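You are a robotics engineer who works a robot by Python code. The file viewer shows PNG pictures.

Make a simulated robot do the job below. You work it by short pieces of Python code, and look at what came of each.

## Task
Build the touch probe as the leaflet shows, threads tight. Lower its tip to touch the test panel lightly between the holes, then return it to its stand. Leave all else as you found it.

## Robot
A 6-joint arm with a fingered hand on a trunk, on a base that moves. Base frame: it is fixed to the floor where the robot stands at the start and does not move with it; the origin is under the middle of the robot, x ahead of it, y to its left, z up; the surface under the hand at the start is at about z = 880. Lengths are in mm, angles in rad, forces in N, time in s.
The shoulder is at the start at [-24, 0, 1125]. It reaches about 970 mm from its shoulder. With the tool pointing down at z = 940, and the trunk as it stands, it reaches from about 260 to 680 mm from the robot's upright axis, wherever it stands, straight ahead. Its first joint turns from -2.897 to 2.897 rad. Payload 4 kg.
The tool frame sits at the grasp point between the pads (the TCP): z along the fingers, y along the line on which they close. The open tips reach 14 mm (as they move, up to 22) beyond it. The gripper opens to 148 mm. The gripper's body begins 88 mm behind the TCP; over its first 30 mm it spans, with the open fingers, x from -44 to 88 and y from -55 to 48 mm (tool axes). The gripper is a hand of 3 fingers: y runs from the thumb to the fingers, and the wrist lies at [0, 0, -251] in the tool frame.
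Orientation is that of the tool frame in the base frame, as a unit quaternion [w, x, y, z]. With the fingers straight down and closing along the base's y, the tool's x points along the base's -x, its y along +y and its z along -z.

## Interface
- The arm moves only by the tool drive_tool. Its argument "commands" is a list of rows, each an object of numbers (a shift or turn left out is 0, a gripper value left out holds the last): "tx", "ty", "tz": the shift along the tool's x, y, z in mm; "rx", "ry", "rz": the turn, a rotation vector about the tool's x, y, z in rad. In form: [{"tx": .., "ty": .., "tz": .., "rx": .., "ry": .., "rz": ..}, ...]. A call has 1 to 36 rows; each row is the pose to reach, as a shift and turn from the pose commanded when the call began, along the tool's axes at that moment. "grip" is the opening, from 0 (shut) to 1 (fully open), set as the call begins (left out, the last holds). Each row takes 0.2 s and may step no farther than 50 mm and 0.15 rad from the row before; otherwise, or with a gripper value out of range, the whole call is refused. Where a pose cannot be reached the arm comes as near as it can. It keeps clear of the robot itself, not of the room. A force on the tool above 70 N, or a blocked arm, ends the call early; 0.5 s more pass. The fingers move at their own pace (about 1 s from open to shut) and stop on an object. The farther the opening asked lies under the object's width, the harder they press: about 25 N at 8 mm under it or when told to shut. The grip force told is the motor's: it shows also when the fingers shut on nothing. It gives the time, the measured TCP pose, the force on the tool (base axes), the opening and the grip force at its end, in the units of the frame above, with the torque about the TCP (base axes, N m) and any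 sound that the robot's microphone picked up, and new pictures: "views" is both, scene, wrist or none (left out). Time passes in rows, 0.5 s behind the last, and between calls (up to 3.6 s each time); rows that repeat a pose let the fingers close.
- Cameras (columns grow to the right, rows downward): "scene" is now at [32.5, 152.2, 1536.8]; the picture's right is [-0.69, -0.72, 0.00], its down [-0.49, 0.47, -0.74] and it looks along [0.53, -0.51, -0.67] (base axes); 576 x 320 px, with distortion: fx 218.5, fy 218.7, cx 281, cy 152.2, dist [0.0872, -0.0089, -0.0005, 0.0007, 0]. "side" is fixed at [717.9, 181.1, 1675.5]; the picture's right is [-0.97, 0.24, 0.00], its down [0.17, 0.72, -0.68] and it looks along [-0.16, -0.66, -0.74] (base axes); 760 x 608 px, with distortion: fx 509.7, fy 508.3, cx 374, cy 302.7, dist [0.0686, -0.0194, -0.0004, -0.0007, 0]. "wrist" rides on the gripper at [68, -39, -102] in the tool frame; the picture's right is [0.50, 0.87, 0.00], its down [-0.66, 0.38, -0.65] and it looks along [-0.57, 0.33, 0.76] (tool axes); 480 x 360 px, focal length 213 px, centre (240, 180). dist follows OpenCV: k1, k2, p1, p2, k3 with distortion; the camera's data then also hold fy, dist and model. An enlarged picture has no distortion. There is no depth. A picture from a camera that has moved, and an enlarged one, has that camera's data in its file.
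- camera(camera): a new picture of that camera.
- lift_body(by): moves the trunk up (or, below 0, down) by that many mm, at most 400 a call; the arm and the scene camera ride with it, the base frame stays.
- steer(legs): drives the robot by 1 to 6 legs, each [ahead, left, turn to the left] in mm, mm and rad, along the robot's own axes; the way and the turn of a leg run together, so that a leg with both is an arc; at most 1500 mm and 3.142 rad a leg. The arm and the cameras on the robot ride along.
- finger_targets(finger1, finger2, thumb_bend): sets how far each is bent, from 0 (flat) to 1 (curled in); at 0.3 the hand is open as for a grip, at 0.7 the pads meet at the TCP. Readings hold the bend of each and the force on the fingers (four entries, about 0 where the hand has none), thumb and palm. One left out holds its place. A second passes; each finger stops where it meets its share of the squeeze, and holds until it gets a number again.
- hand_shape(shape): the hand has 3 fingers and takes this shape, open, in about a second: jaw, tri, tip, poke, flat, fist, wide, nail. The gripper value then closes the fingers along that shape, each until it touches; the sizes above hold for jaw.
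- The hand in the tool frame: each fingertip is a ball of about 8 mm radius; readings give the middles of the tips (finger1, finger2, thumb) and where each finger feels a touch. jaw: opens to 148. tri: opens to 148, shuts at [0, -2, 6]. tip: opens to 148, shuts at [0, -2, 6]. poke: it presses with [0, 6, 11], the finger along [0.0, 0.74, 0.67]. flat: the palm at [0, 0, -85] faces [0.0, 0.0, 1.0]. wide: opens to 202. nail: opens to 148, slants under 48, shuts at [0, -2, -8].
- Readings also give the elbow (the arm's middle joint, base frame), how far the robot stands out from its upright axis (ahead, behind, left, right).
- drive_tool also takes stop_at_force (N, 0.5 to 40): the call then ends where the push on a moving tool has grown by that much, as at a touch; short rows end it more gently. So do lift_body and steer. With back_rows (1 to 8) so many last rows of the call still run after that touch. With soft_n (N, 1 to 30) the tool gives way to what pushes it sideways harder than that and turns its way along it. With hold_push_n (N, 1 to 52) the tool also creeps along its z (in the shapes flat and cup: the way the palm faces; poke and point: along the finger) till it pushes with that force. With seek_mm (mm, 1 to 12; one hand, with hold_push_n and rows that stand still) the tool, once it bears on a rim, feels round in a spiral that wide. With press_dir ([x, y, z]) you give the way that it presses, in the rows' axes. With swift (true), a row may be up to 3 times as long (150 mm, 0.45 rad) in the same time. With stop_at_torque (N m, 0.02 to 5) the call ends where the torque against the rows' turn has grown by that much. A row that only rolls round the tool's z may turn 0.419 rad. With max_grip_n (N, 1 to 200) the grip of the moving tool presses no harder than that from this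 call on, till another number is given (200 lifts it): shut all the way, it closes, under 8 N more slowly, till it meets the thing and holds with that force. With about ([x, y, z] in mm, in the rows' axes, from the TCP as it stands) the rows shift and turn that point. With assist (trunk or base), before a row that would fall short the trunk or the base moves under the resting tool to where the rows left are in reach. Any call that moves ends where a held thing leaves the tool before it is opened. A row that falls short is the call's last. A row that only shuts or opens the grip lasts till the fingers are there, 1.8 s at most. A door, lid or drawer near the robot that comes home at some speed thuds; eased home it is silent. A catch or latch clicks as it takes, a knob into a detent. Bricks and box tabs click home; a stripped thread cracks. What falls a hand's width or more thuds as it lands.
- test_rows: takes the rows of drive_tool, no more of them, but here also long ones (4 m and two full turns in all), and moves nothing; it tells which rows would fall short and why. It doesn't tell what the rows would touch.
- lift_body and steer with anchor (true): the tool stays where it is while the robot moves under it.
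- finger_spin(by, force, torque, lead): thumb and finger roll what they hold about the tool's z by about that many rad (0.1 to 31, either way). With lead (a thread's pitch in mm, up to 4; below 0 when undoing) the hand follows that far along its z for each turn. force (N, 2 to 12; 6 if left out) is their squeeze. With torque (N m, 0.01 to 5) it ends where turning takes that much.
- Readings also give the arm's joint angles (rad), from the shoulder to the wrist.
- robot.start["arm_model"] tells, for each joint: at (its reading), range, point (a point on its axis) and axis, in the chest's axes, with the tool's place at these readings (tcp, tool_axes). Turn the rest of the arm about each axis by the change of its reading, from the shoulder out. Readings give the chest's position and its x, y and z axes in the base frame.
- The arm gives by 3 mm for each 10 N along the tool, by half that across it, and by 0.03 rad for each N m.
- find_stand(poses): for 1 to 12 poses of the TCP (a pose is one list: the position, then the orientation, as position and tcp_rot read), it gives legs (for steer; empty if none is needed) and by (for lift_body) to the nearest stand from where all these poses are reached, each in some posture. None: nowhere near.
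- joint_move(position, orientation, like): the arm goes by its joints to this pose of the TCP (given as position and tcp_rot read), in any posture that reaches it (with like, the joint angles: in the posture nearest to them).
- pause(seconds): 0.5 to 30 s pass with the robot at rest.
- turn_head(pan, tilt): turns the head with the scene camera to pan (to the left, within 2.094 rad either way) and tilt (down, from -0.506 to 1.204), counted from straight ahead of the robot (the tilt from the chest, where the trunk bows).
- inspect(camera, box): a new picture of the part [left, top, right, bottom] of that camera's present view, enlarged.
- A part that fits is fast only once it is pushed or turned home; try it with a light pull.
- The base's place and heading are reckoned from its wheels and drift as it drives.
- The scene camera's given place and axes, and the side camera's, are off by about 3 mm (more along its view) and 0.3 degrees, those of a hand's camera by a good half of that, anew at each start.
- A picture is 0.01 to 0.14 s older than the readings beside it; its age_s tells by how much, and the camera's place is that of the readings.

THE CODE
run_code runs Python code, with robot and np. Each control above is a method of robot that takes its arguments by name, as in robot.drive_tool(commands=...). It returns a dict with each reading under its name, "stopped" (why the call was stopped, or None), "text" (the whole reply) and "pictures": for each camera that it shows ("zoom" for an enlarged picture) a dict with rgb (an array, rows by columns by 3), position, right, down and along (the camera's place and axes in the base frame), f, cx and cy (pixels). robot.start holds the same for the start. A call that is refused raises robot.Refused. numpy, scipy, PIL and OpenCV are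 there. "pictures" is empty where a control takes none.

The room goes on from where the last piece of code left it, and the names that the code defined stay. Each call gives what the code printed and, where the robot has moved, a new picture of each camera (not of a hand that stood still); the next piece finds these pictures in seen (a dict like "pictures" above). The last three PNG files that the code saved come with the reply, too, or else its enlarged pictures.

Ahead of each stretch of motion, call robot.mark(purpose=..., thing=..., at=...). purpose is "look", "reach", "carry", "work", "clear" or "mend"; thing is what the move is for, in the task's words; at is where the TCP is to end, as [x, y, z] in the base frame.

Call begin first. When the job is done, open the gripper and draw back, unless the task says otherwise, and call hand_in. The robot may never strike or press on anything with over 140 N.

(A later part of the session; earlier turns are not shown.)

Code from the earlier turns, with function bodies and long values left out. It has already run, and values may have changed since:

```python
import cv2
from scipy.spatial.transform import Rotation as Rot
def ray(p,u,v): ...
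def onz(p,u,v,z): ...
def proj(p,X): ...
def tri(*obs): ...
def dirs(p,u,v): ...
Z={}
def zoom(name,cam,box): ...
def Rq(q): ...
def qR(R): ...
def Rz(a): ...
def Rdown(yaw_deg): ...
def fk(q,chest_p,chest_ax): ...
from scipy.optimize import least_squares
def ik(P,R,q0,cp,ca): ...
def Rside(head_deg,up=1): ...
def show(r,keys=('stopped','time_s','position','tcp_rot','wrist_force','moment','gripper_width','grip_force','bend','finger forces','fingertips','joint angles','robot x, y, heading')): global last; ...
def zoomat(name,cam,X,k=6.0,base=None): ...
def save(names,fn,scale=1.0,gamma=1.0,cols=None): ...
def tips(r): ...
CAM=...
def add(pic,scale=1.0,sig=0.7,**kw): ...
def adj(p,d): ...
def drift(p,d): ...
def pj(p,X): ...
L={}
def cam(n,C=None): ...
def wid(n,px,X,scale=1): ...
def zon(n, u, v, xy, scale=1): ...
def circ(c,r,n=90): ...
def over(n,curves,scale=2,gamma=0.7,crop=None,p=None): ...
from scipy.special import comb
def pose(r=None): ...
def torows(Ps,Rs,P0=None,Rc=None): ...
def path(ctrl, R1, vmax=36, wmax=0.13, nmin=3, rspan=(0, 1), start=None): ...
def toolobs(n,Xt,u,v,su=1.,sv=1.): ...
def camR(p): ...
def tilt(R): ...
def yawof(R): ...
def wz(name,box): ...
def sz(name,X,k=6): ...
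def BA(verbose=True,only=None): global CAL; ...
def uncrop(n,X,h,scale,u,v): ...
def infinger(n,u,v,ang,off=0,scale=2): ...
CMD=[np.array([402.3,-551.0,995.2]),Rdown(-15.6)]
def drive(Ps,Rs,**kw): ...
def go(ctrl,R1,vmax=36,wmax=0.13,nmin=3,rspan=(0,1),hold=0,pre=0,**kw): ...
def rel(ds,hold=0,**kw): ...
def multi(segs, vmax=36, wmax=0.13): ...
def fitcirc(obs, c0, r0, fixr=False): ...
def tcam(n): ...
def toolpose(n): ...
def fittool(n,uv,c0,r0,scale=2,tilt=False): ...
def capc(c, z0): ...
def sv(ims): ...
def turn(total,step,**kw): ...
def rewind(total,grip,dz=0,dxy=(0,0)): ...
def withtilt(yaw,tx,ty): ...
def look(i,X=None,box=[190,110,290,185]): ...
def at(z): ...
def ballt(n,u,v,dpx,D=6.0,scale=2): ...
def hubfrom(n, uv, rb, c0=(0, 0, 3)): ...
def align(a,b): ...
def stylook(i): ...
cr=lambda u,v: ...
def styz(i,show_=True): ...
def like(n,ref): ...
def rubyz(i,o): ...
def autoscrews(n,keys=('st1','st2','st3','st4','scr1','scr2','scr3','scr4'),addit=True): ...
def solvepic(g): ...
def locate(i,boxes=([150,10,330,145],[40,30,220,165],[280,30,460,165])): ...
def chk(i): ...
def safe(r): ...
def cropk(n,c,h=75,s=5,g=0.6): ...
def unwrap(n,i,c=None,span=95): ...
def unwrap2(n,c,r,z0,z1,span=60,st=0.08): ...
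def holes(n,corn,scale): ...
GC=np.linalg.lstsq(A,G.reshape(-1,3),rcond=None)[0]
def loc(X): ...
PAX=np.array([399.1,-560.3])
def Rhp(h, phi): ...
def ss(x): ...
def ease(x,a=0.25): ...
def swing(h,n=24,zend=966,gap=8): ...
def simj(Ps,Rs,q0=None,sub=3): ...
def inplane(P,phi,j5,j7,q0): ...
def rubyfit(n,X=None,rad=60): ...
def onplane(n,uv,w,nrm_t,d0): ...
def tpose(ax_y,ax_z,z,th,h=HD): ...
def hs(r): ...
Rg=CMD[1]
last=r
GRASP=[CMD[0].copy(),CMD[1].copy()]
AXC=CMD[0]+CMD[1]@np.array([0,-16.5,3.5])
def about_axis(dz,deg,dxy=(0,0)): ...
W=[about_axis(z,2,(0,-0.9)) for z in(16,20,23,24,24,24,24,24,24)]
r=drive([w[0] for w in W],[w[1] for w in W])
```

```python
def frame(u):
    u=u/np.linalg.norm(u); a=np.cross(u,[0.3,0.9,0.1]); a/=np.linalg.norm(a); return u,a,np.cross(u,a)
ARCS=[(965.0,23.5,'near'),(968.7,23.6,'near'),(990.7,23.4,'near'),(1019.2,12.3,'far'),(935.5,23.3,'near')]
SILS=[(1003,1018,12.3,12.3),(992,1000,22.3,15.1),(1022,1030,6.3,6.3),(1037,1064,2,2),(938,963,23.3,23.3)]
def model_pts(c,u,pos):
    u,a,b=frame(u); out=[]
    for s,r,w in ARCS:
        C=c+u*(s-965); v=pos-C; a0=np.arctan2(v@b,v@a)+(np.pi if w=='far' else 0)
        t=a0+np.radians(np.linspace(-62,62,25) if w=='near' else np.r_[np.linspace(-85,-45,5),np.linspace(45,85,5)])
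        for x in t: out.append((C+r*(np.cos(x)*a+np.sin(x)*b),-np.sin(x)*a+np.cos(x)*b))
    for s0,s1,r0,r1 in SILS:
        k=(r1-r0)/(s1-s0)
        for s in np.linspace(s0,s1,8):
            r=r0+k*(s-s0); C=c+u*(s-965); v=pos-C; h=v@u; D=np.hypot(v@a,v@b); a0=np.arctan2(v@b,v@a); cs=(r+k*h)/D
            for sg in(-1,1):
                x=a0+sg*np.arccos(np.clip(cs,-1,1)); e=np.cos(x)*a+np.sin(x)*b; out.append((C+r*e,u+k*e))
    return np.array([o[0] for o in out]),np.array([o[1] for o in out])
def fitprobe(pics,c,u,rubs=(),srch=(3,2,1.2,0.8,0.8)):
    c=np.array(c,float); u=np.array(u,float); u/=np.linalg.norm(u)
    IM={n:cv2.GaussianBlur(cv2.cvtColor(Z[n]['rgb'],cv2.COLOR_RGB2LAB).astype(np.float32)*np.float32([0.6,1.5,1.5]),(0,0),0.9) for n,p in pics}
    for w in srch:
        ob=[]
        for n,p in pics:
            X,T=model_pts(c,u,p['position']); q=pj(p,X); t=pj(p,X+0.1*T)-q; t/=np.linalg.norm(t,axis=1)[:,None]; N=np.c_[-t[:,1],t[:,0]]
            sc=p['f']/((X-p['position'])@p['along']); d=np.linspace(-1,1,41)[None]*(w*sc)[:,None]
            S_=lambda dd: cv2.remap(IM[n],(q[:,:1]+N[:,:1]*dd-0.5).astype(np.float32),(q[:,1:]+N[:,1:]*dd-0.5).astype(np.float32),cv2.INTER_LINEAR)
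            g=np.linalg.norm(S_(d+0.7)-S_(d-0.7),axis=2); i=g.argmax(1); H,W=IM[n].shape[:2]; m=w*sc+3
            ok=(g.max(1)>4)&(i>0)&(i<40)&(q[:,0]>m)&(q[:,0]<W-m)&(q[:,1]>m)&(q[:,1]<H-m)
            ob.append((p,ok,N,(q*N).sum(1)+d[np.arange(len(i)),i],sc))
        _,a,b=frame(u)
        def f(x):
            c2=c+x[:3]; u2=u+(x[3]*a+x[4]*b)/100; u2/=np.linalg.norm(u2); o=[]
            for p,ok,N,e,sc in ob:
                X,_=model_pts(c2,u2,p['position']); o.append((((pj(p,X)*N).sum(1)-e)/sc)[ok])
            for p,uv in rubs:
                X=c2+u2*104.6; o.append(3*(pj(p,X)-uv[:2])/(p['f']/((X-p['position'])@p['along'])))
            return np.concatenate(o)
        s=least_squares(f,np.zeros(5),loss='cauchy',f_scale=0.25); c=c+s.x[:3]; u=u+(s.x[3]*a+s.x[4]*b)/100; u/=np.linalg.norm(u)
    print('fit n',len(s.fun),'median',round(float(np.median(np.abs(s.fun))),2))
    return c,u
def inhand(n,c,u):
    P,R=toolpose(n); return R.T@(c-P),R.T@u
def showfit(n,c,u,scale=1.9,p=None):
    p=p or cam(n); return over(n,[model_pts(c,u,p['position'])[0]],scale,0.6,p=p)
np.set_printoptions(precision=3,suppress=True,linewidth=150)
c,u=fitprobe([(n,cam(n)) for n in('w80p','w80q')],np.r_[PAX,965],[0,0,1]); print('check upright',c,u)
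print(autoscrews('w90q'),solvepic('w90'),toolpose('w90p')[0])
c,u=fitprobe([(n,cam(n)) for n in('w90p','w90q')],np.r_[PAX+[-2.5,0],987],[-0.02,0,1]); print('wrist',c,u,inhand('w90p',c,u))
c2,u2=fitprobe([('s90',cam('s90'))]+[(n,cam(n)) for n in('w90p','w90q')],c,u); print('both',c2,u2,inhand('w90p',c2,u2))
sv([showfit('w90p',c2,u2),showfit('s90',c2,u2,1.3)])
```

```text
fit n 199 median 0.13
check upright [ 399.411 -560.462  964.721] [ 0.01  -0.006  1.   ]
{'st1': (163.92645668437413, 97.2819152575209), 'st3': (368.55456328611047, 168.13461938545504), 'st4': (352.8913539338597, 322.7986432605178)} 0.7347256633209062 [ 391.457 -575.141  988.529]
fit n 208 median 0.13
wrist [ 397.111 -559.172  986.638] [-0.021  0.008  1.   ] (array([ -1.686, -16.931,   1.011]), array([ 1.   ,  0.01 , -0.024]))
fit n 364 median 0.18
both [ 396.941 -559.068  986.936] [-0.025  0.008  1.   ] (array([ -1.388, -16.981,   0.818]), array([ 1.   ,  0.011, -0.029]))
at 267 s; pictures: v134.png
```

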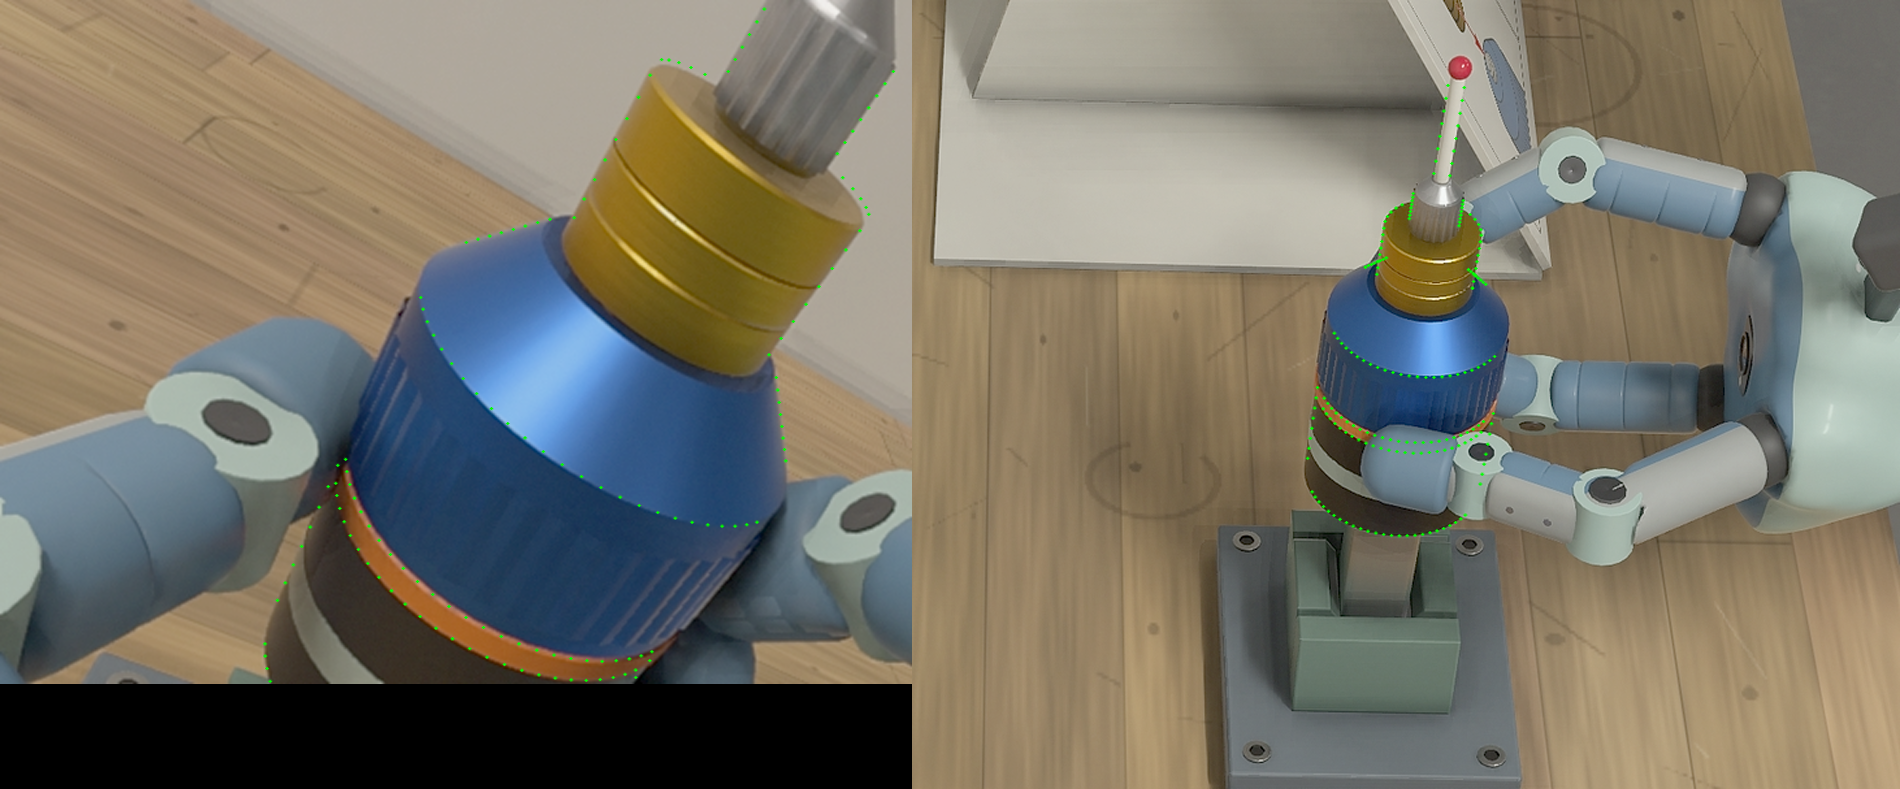

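```python
CH,UH=inhand('w90p',c2,u2); RUBH=CH+UH*104.6; print(RUBH)
Pb,Rb=toolpose('w90p'); OFF=CMD[0]-Pb; print('off',OFF,'rot off',Rot.from_matrix(CMD[1]@Rb.T).as_rotvec())
OUT=[CMD[0].copy(),CMD[1].copy(),Pb,Rb,c2,u2]
TG=GC[0]+2.5*GC[1]+3.5*GC[2]; print('target',TG)
def rotto(a,b):
    v=np.cross(a,b); return Rot.from_rotvec(v/np.linalg.norm(v)*np.arctan2(np.linalg.norm(v),a@b)).as_matrix()
H0=np.degrees(np.arctan2(CMD[1][1,2],CMD[1][0,2])); H1=5.0
Rt=Rside(H1,-1); Rt=rotto(Rt@UH,np.array([0,0,-1.]))@Rt
Pt=TG+[0,0,23]-Rt@RUBH+OFF; print(H0,Pt)
def carry(Pa,Ra,Pz,Rz_,h0,h1,r0,r1,ctrl,n,span):
    C=np.array([Pa]+ctrl+[Pz]); m=len(C)-1; t=np.linspace(0,1,600); B=sum(comb(m,i)*(t**i*(1-t)**(m-i))[:,None]*C[i] for i in range(m+1))
    s=np.r_[0,np.cumsum(np.linalg.norm(np.diff(B,axis=0),axis=1))]
    N=lambda h,r: Rside(h,1)@Rot.from_rotvec([0,0,r]).as_matrix()
    e0=Rot.from_matrix(N(h0,r0).T@Ra).as_rotvec(); e1=Rot.from_matrix(N(h1,r1).T@Rz_).as_rotvec(); Ps=[];Rs=[]
    for k in range(1,n+1):
        e=ease(k/n,0.25); Ps.append(np.array([np.interp(e*s[-1],s,B[:,i]) for i in range(3)]))
        w=ease((k/n-span[0])/(span[1]-span[0]),0.17); Rs.append(N(h0+(h1-h0)*w,r0+(r1-r0)*w)@Rot.from_rotvec(e0+(e1-e0)*w).as_matrix())
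    return Ps,Rs
Pa=CMD[0]
Ps,Rs=carry(Pa,CMD[1],Pt,Rt,H0,H1,0,-np.pi,[Pa+[0,0,60],Pa+[0,0,110],Pt+[-60,-90,50],Pt+[0,0,35]],34,(0.17,0.97))
for P,R,Rp in zip(Ps,Rs,[CMD[1]]+Rs): print(P.round(0),'tip',(P+R@RUBH).round(0),'shank',(P+R@(CH-72*UH)).round(1),round(float(np.linalg.norm(Rot.from_matrix(Rp.T@R).as_rotvec())),3))
print(robot.test_rows(commands=torows(Ps,Rs,*CMD))['text'])
cp=np.array(last['chest position']); print(simj(Ps,Rs)[::4].round(2))
```

```text
[103.162 -15.808  -2.185]
off [0.416 0.783 0.971] rot off [ 0.011 -0.005  0.01 ]
target [ 697.4   -191.027  920.285]
-15.500000000000005 [ 695.565 -173.412 1047.255]
[ 392. -574.  991.] tip [ 394. -559. 1094.] shank [ 399.4 -558.   917.4] 0.0
[ 392. -574.  995.] tip [ 394. -559. 1098.] shank [ 399.4 -558.   921.3] 0.0
[ 392. -574. 1001.] tip [ 394. -558. 1104.] shank [ 399.5 -557.8  927.7] 0.0
[ 393. -573. 1010.] tip [ 395. -558. 1113.] shank [ 400.2 -557.   936.7] 0.0
[ 395. -571. 1021.] tip [ 397. -555. 1124.] shank [ 402.3 -554.3  947.7] 0.0
[ 399. -565. 1033.] tip [ 402. -549. 1136.] shank [ 407.  -548.3  959.5] 0.001
[ 407. -555. 1044.] tip [ 410. -537. 1146.] shank [ 414.3 -539.8  970. ] 0.022
[ 418. -541. 1053.] tip [ 422. -518. 1155.] shank [ 423.6 -530.1  978.4] 0.052
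[ 430. -525. 1060.] tip [ 436. -494. 1160.] shank [ 434.3 -520.   985.2] 0.083
[ 443. -509. 1066.] tip [ 451. -467. 1161.] shank [ 445.  -511.5  990.8] 0.113
[ 456. -492. 1071.] tip [ 467. -437. 1159.] shank [ 455.8 -504.6  996.3] 0.138
[ 469. -475. 1074.] tip [ 481. -409. 1154.] shank [ 467.  -497.5 1002.4] 0.14
[ 482. -457. 1077.] tip [ 496. -381. 1147.] shank [ 478.6 -490.  1009.2] 0.14
[ 496. -440. 1080.] tip [ 510. -355. 1138.] shank [ 490.6 -481.8 1016.8] 0.14
[ 509. -423. 1082.] tip [ 523. -330. 1127.] shank [ 503.1 -472.8 1025.1] 0.14
[ 522. -406. 1083.] tip [ 535. -307. 1115.] shank [ 516.1 -462.8 1034.1] 0.14
[ 536. -388. 1084.] tip [ 548. -286. 1102.] shank [ 529.3 -451.7 1043.6] 0.14
[ 549. -371. 1085.] tip [ 560. -267. 1088.] shank [ 542.9 -439.4 1053.6] 0.14
[ 562. -353. 1085.] tip [ 571. -250. 1074.] shank [ 556.8 -425.7 1063.9] 0.14
[ 575. -336. 1085.] tip [ 583. -235. 1060.] shank [ 570.9 -410.6 1074.3] 0.14
[ 588. -319. 1085.] tip [ 594. -222. 1046.] shank [ 585.2 -394.  1084.6] 0.14
[ 602. -301. 1084.] tip [ 606. -211. 1032.] shank [ 599.5 -375.9 1094.5] 0.14
[ 615. -284. 1083.] tip [ 617. -201. 1019.] shank [ 613.8 -356.3 1103.9] 0.14
[ 628. -266. 1082.] tip [ 629. -194. 1007.] shank [ 628.  -335.3 1112.4] 0.14
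[ 641. -249. 1080.] tip [ 641. -187.  996.] shank [ 642.  -312.9 1119.9] 0.14
[ 654. -231. 1078.] tip [ 653. -182.  986.] shank [ 655.6 -289.6 1125.9] 0.14
[ 665. -216. 1075.] tip [ 664. -180.  977.] shank [ 667.5 -266.9 1130.6] 0.14
[ 675. -203. 1071.] tip [ 674. -181.  969.] shank [ 677.5 -245.4 1133.7] 0.14
[ 683. -192. 1067.] tip [ 683. -184.  963.] shank [ 685.5 -225.7 1134.8] 0.134
[ 689. -183. 1063.] tip [ 690. -186.  958.] shank [ 691.5 -209.8 1133.4] 0.106
[ 693. -177. 1057.] tip [ 695. -188.  954.] shank [ 695.4 -198.4 1130. ] 0.075
[ 695. -174. 1052.] tip [ 697. -190.  949.] shank [ 697.3 -192.1 1125.6] 0.045
[ 696. -173. 1049.] tip [ 698. -190.  946.] shank [ 697.8 -190.3 1122.1] 0.015
[ 696. -173. 1047.] tip [ 698. -190.  944.] shank [ 697.8 -190.2 1120.9] 0.0
would fall short: row 33, 34 (row 33: joint 6 at its end (1 is at the shoulder); short by 1.0 mm and 1.396 rad; another posture of the arm reaches the last pose; with assist the robot looks for a place from which the rows are in reach)
fingertips at the last pose, as now bent (base frame): [[698.0, -163.0, 1035.0], [697.0, -163.0, 1051.0], [708.0, -218.0, 1044.0]]
[[ 0.7   0.76  0.    2.37 -0.43 -1.7   1.61  0.  ]
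 [ 0.69  0.67  0.    2.41 -0.42 -1.64  1.63  0.  ]
 [ 0.53  0.52  0.    2.43 -0.28 -1.52  1.5   0.  ]
 [ 0.33  0.47  0.    2.37 -0.13 -1.4   0.95  0.  ]
 [ 0.14  0.48  0.    2.26 -0.01 -1.3   0.35  0.  ]
 [-0.    0.54  0.    2.1   0.09 -1.21 -0.26  0.  ]
 [-0.12  0.64  0.    1.91  0.14 -1.13 -0.87  0.  ]
 [-0.18  0.74  0.    1.72  0.14 -1.06 -1.44  0.  ]
 [-0.19  0.81  0.    1.65  0.12 -1.05 -1.67  0.  ]]
at 267 s; pictures: scene, wrist, side
```

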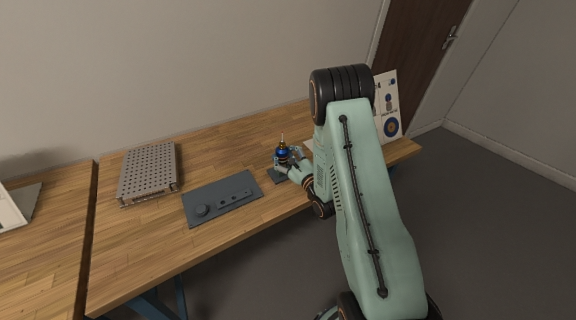

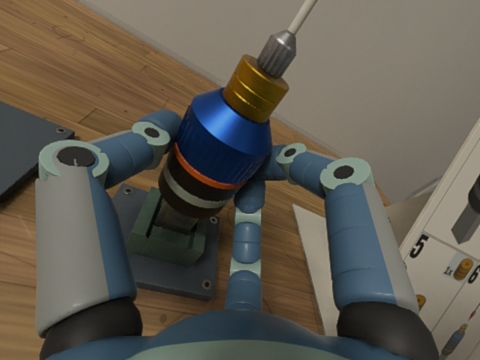

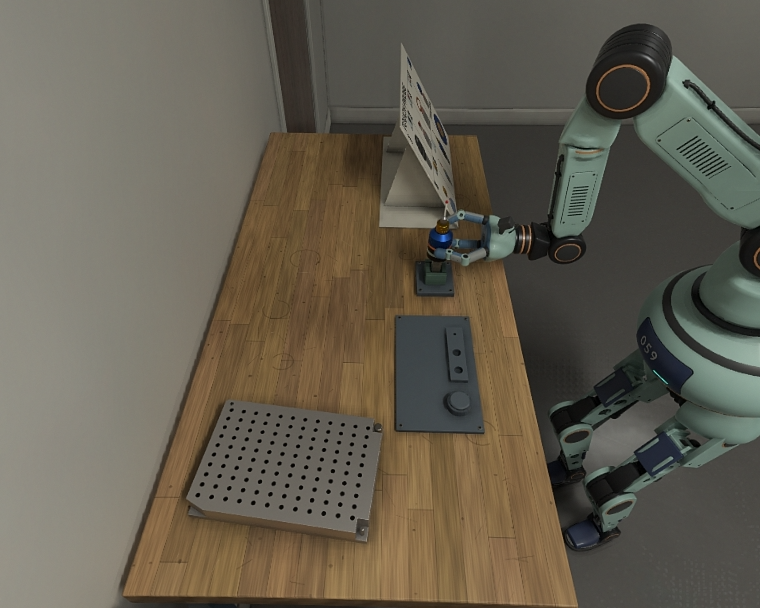

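```python
def torows(Ps,Rs,P0=None,Rc=None):
    if P0 is None: P0,Rc=pose()
    rows=[]; wp=np.zeros(3)
    for P,R in zip(Ps,Rs):
        t=Rc.T@(np.array(P)-P0); w=Rot.from_matrix(Rc.T@R).as_rotvec(); a=np.linalg.norm(w)
        if a>1e-9:
            w2=w*(1-2*np.pi/a)
            if np.linalg.norm(w2-wp)<np.linalg.norm(w-wp): w=w2
        wp=w; rows.append(dict(tx=float(t[0]),ty=float(t[1]),tz=float(t[2]),rx=float(w[0]),ry=float(w[1]),rz=float(w[2])))
    return rows
CMD[1]=Rot.from_rotvec(0.5*Rot.from_matrix(pose(last)[1]@CMD[1].T).as_rotvec()).as_matrix()@CMD[1]
OUT[1]=CMD[1].copy()
Ps,Rs=carry(Pa,CMD[1],Pt,Rt,H0,H1,0,-np.pi,[Pa+[0,0,60],Pa+[0,0,110],Pt+[-60,-90,50],Pt+[0,0,35]],35,(0.17,0.98))
rows=torows(Ps,Rs,*CMD); Wv=np.array([[q['rx'],q['ry'],q['rz']] for q in rows]); print(np.linalg.norm(np.diff(Wv,axis=0),axis=1).max())
t=robot.test_rows(commands=rows)['text']; print(t)
if t.startswith('every'):
    robot.mark(purpose='carry',thing='touch probe',at=[float(x) for x in Pt.round(0)])
    r=drive(Ps,Rs); hs(r)
    wz('w91p',[100,40,300,190]); wz('w91q',[60,150,260,300]); sz('s91',TG+[0,0,50])
    sv([over('w90p',[],1.9,0.6),over('w91p',[],1.9,0.6)]); sv([over('s91',[TG],1.8,0.6)])
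```

```text
0.13657602193882035
every row is in reach
fingertips at the last pose, as now bent (base frame): [[696.0, -162.0, 1038.0], [695.0, -162.0, 1054.0], [706.0, -217.0, 1047.0]]
stopped None; time_s 274.0; position [697.0, -172.2, 1047.1]; tcp_rot [0.716, -0.033, 0.697, 0.029]; wrist_force [-1.2, -0.3, -3.8]; moment [0.05, 0.0, 0.01]; gripper_width 50.2; finger forces [9.0, 9.0, 0.0, 0.0, 18.9, 0.0]; fingertips [[8.8, 9.4, 0.6], [-6.4, 9.9, 0.3], [-0.9, -45.2, 6.1]]; joint angles [-0.19, 0.815, 0.0, 1.641, 0.113, -1.045, -1.662]; 
  read-cmd [ 1.435  1.212 -0.155] tilt [995.797  87.647] yaw 170.6
t 274.0 w 50.2 F [9.0, 9.0] 18.9 tips [[8.8, 9.4, 0.6], [-6.4, 9.9, 0.3], [-0.9, -45.2, 6.1]] touch [[7.7, 4.8, 0.7], [-6.3, 4.6, 1.0], [0.4, -40.6, 3.9]] f [-1.2, -0.3, -3.8] m [0.05, 0.0, 0.01] None
at 274 s; pictures: scene, wrist, side, v135.png, v136.png
```

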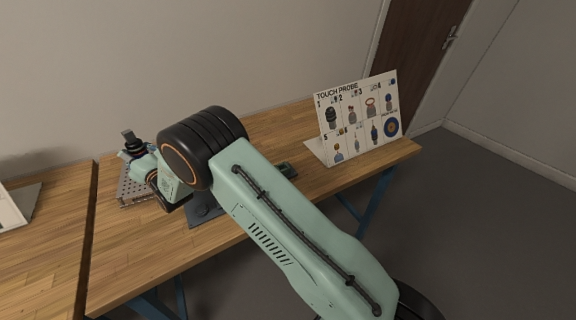

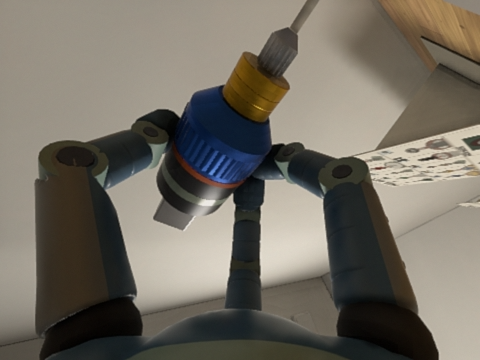

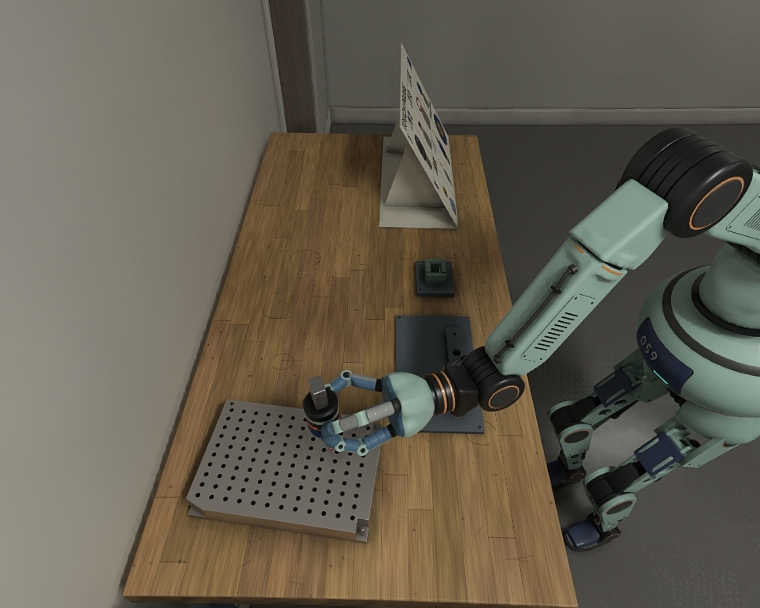

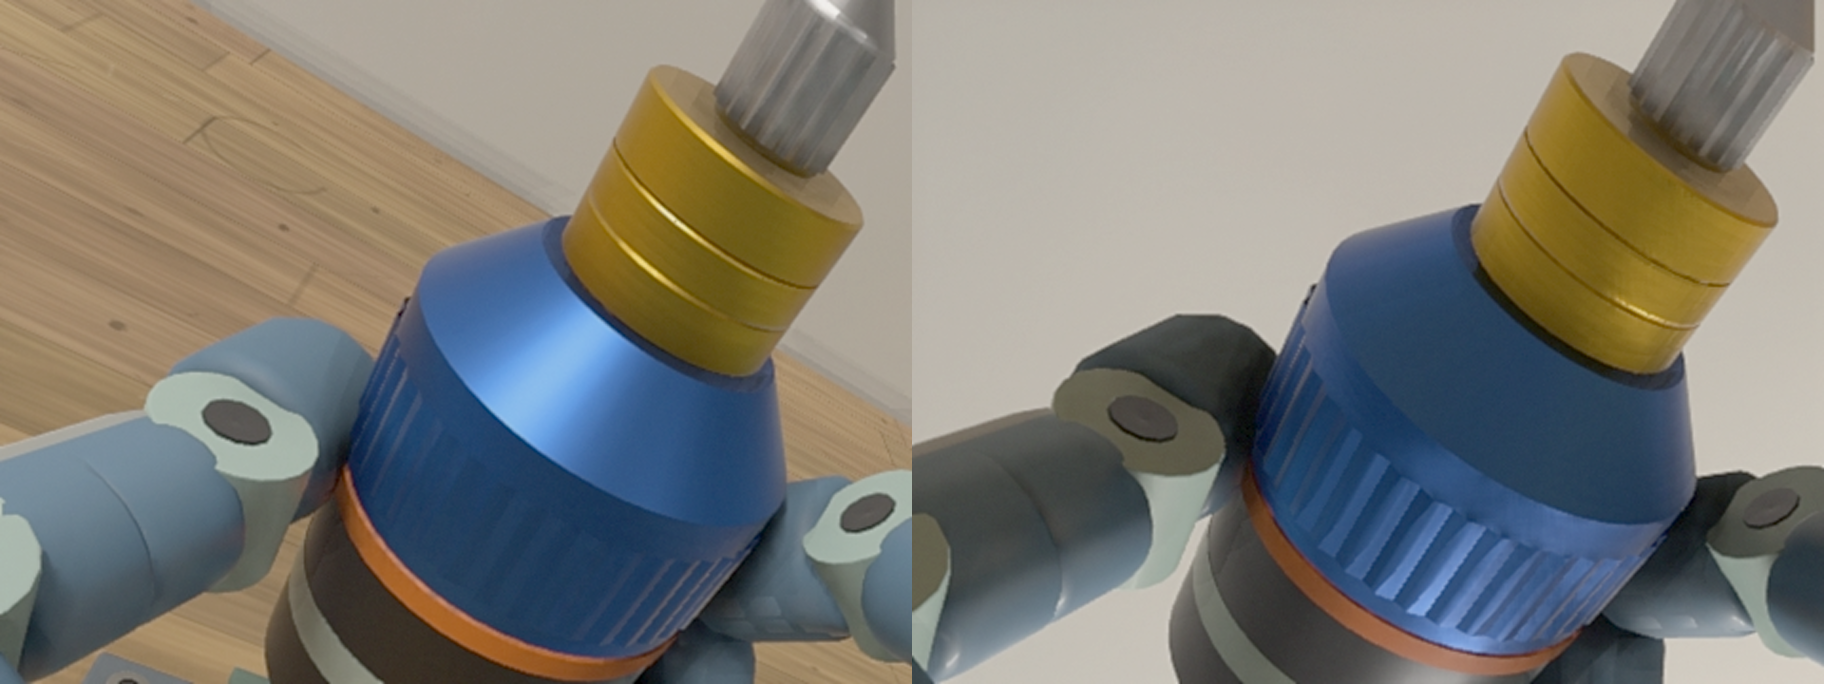

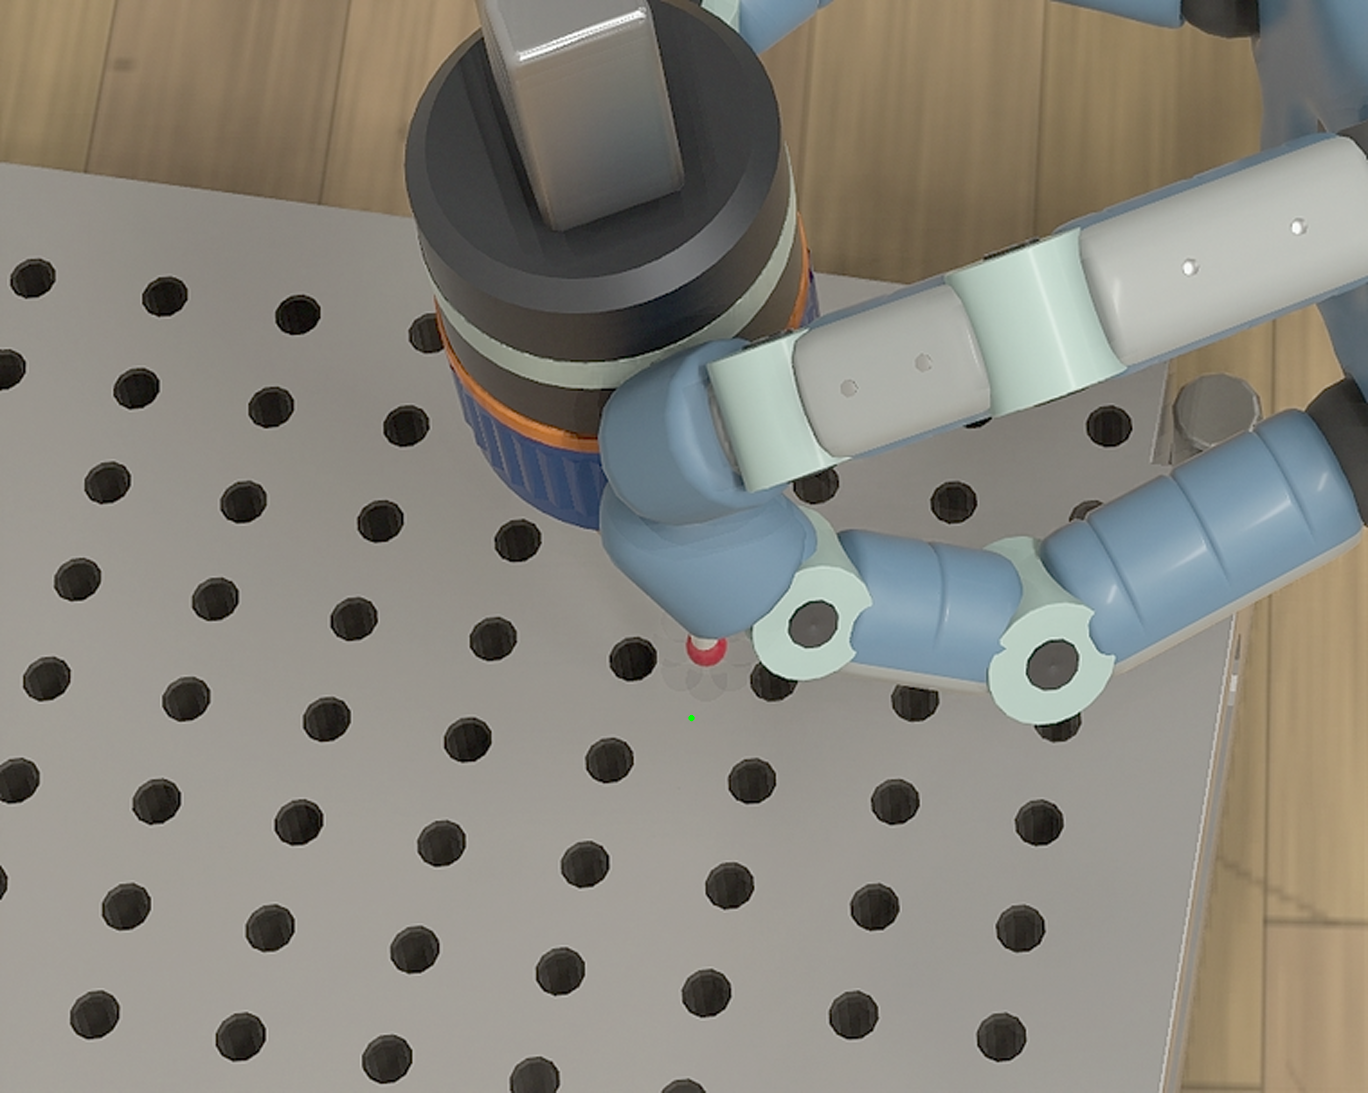

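```python
P,R=toolpose('w91p'); print(P)
c,u=fitprobe([(n,cam(n)) for n in('w91p','w91q')],P+R@CH,R@UH); CH1,UH1=inhand('w91p',c,u); print('wrist',CH1,UH1,'axis',u,'ruby',c+104.6*u)
rb=(706/1.8,646.5/1.8); print('side ruby at that height',onz(cam('s91'),*rb,(c+104.6*u)[2]),rubyfit('s91',TG+[0,0,23],40))
c2,u2=fitprobe([('s91',cam('s91'))]+[(n,cam(n)) for n in('w91p','w91q')],c,u,rubs=[(cam('s91'),np.array(rb))]); print('both',u2,'ruby',c2+104.6*u2,'to target',TG-(c2+104.6*u2))
sz('sock_s',np.r_[PAX,920]); zoom('sock_c','scene',[240,142,336,195]); CAM['sock_c']='scene'
sv([over('sock_s',[],3.2,0.5,(np.r_[PAX,912],480)),over('sock_c',[],5,0.5,(np.r_[PAX,912],480),p=like('sock_c','c46'))])
```

```text
[ 694.885 -173.716 1045.565]
fit n 203 median 0.08
wrist [ -0.633 -18.273   1.103] [ 0.998  0.024 -0.058] axis [-0.035  0.012 -0.999] ruby [ 694.021 -190.525  941.863]
side ruby at that height [ 693.99  -190.665  941.863] (392.59515380859375, 359.0931091308594, 11.209047317504883)
fit n 289 median 0.15
both [-0.041  0.012 -0.999] ruby [ 694.013 -190.408  942.206] to target [  3.387  -0.619 -21.921]
at 274 s; pictures: v137.png
```

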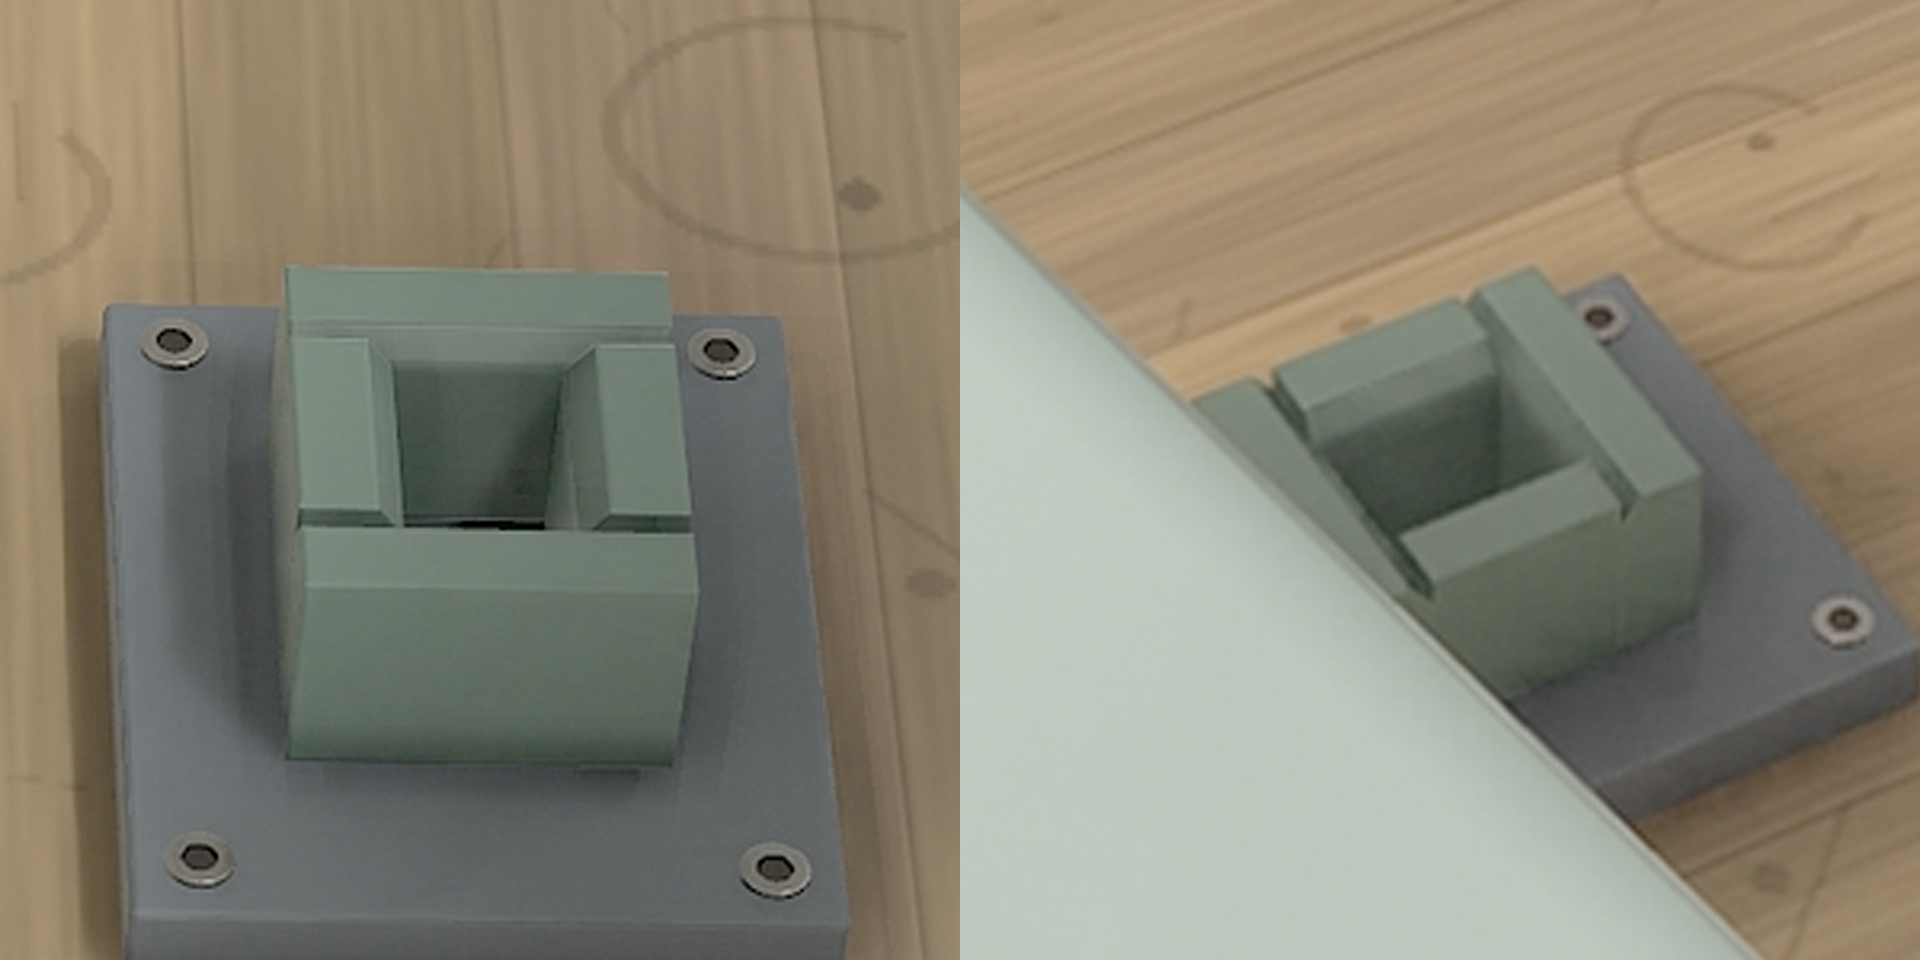

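```python
rub=c2+104.6*u2; Pb=toolpose('w91p')[0]
Q=rotto(u2,np.array([0,0,-1.])); newrub=TG+[0,0,6.2]
P1=CMD[0]+(newrub+Q@(Pb-rub)-Pb); R1=Q@CMD[1]; print(P1-CMD[0])
robot.mark(purpose='work',thing='test panel',at=[float(x) for x in (P1-[0,0,3]).round(0)])
C=CMD[0].copy()
r=go([np.r_[P1[:2],C[2]-5],P1],R1,vmax=4.5,nmin=4,rspan=(0,0.7),hold=2); hs(r)
wz('w92p',[100,40,300,190]); wz('w92q',[60,150,260,300]); sz('s92',TG+[0,0,50])
P,R=toolpose('w92p'); c,u=fitprobe([(n,cam(n)) for n in('w92p','w92q')],P+R@CH1,R@UH1); print('wrist',inhand('w92p',c,u),'axis',u,'ruby',c+104.6*u)
o=rubyfit('s92',TG+[0,0,6],30); print(o, o and onz(cam('s92'),o[0],o[1],(c+104.6*u)[2]))
sv([over('s92',[TG],4,0.6,(TG,480))])
```

```text
[ -0.805   0.661 -15.986]
stopped None; time_s 275.8; position [695.4, -172.4, 1030.7]; tcp_rot [0.729, -0.039, 0.683, 0.023]; wrist_force [-0.3, -0.3, -4.1]; mean force [0.03, -0.08, -3.62]; moment [0.08, 0.02, 0.01]; gripper_width 50.2; finger forces [9.4, 9.0, 0.0, 0.0, 19.5, 0.0]; fingertips [[8.8, 9.4, 0.6], [-6.4, 9.9, 0.3], [-0.9, -45.2, 6.1]]; joint angles [-0.192, 0.871, 0.0, 1.621, 0.106, -1.122, -1.674]; 
  read-cmd [ 0.64   0.35  -0.569] tilt [994.04   88.282] yaw 163.3
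t 275.8 w 50.2 F [9.4, 9.0] 19.5 tips [[8.8, 9.4, 0.6], [-6.4, 9.9, 0.3], [-0.9, -45.2, 6.1]] touch [[7.2, 5.1, 1.1], [-6.1, 5.6, 1.2], [0.0, -42.1, 4.4]] f [0.03, -0.08, -3.62] m [0.08, 0.02, 0.01] None
fit n 204 median 0.08
wrist (array([ -0.631, -18.292,   1.102]), array([ 0.998,  0.025, -0.057])) axis [ 0.01  -0.002 -1.   ] ruby [ 698.183 -191.173  926.569]
(381.5, 388.5, 10.816754341125488) [ 697.72  -190.965  926.569]
at 276 s; pictures: scene, wrist, side, v138.png
```

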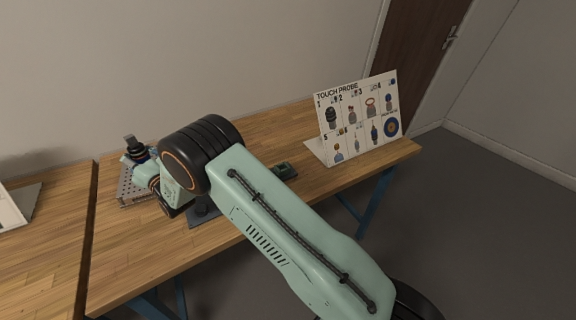

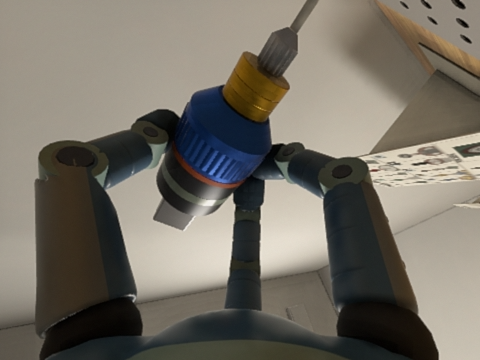

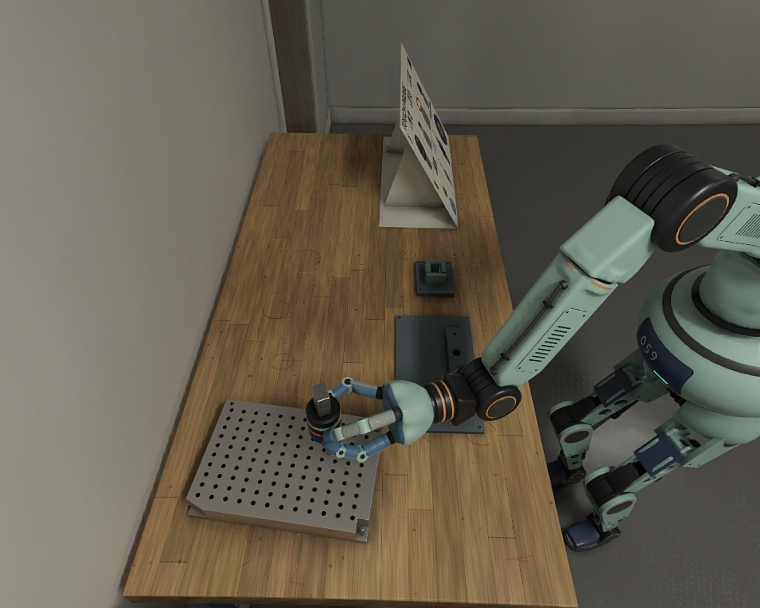

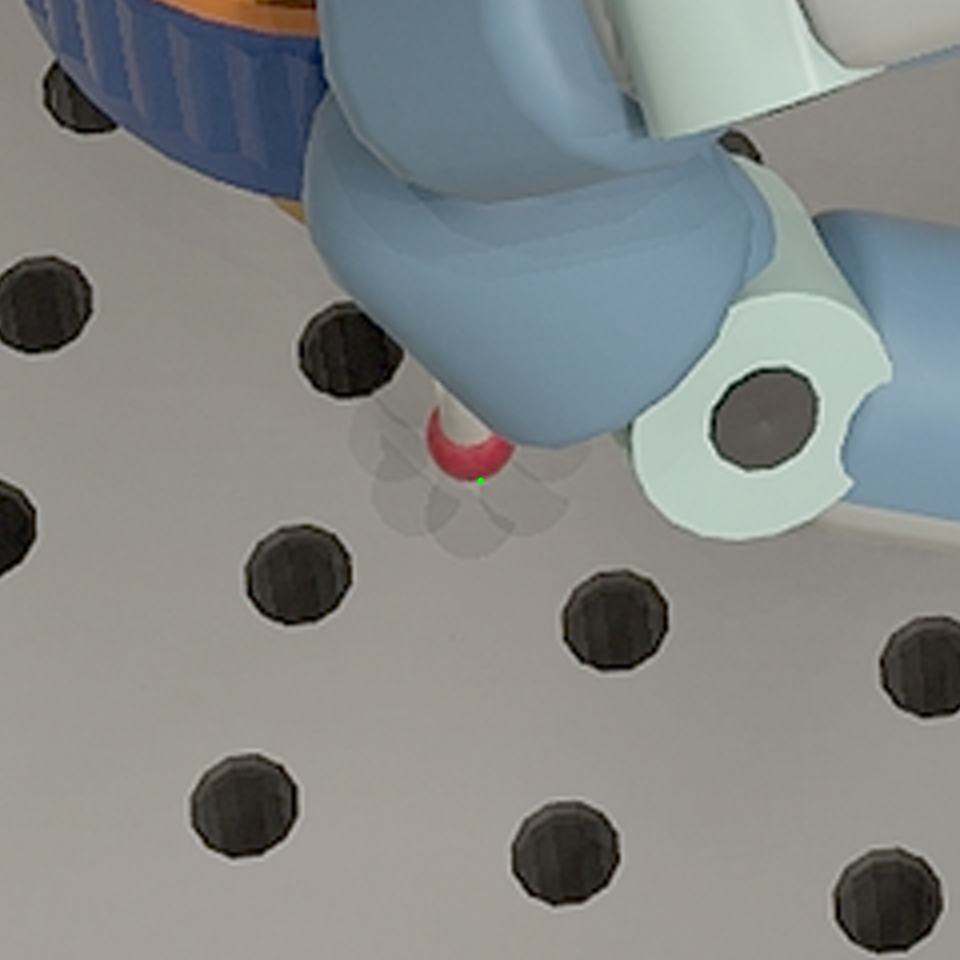

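```python
r=rel([[0,0,-0.35*k] for k in range(1,18)],stop_at_force=1.2); hs(r); print(r['text'].split('\n')[:3])
wz('w93p',[100,40,300,190]); wz('w93q',[60,150,260,300]); sz('s93',TG+[0,0,50])
P,R=toolpose('w93p'); c,u=fitprobe([(n,cam(n)) for n in('w93p','w93q')],P+R@CH1,R@UH1); print('wrist',inhand('w93p',c,u),'axis',u,'ruby',c+104.6*u)
o=rubyfit('s93',TG+[0,0,3],30); print(o, o and onz(cam('s93'),o[0],o[1],923.3))
sv([over('s92',[],4,0.6,(TG,400)),over('s93',[],4,0.6,(TG,400))])
```

```text
stopped stopped in row 16: the force on the tool changed by as much as was asked; the commanded pose now lies on the row's line, as far along as the tool got; time_s 279.4; position [695.4, -173.5, 1026.1]; tcp_rot [0.729, -0.039, 0.683, 0.023]; wrist_force [-0.1, -0.1, -2.2]; moment [0.06, 0.01, -0.05]; gripper_width 50.2; finger forces [9.3, 9.6, 0.0, 0.0, 19.9, 0.0]; fingertips [[8.8, 9.4, 0.6], [-6.4, 9.9, 0.3], [-0.9, -45.2, 6.1]]; joint angles [-0.19, 0.88, 0.0, 1.618, 0.105, -1.127, -1.674]; 
  >> stopped in row 16 the force on the tool changed by as much as was asked; the commanded pose now lies on the row's line, as far along as the tool got
  TEXT: ["stopped in row 16: the force on the tool changed by as much as was asked; the commanded pose now lies on the row's line, as far along as the tool got"]
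  read-cmd [0. 0. 0.] tilt [994.04   88.282] yaw 163.3
t 279.4 w 50.2 F [9.3, 9.6] 19.9 tips [[8.8, 9.4, 0.6], [-6.4, 9.9, 0.3], [-0.9, -45.2, 6.1]] touch [[8.7, 4.3, 0.8], [-6.6, 5.0, 1.1], [0.1, -42.4, 3.4]] f [-0.1, -0.1, -2.2] m [0.06, 0.01, -0.05] stopped in row 16: the force on the tool changed by as much as was asked; the commanded pose now lies on the row's line, as far along as the tool got
['time_s: 279.4', 'position: [695.4, -173.5, 1026.1]', 'tcp_rot: [0.729, -0.039, 0.683, 0.023]']
fit n 202 median 0.08
wrist (array([ -0.858, -18.612,   0.993]), array([ 0.998,  0.021, -0.065])) axis [ 0.002 -0.006 -1.   ] ruby [ 696.315 -191.325  921.858]
(384.5, 391.5, 10.816754341125488) [ 697.025 -191.574  923.3  ]
at 279 s; pictures: scene, wrist, side, v139.png
```

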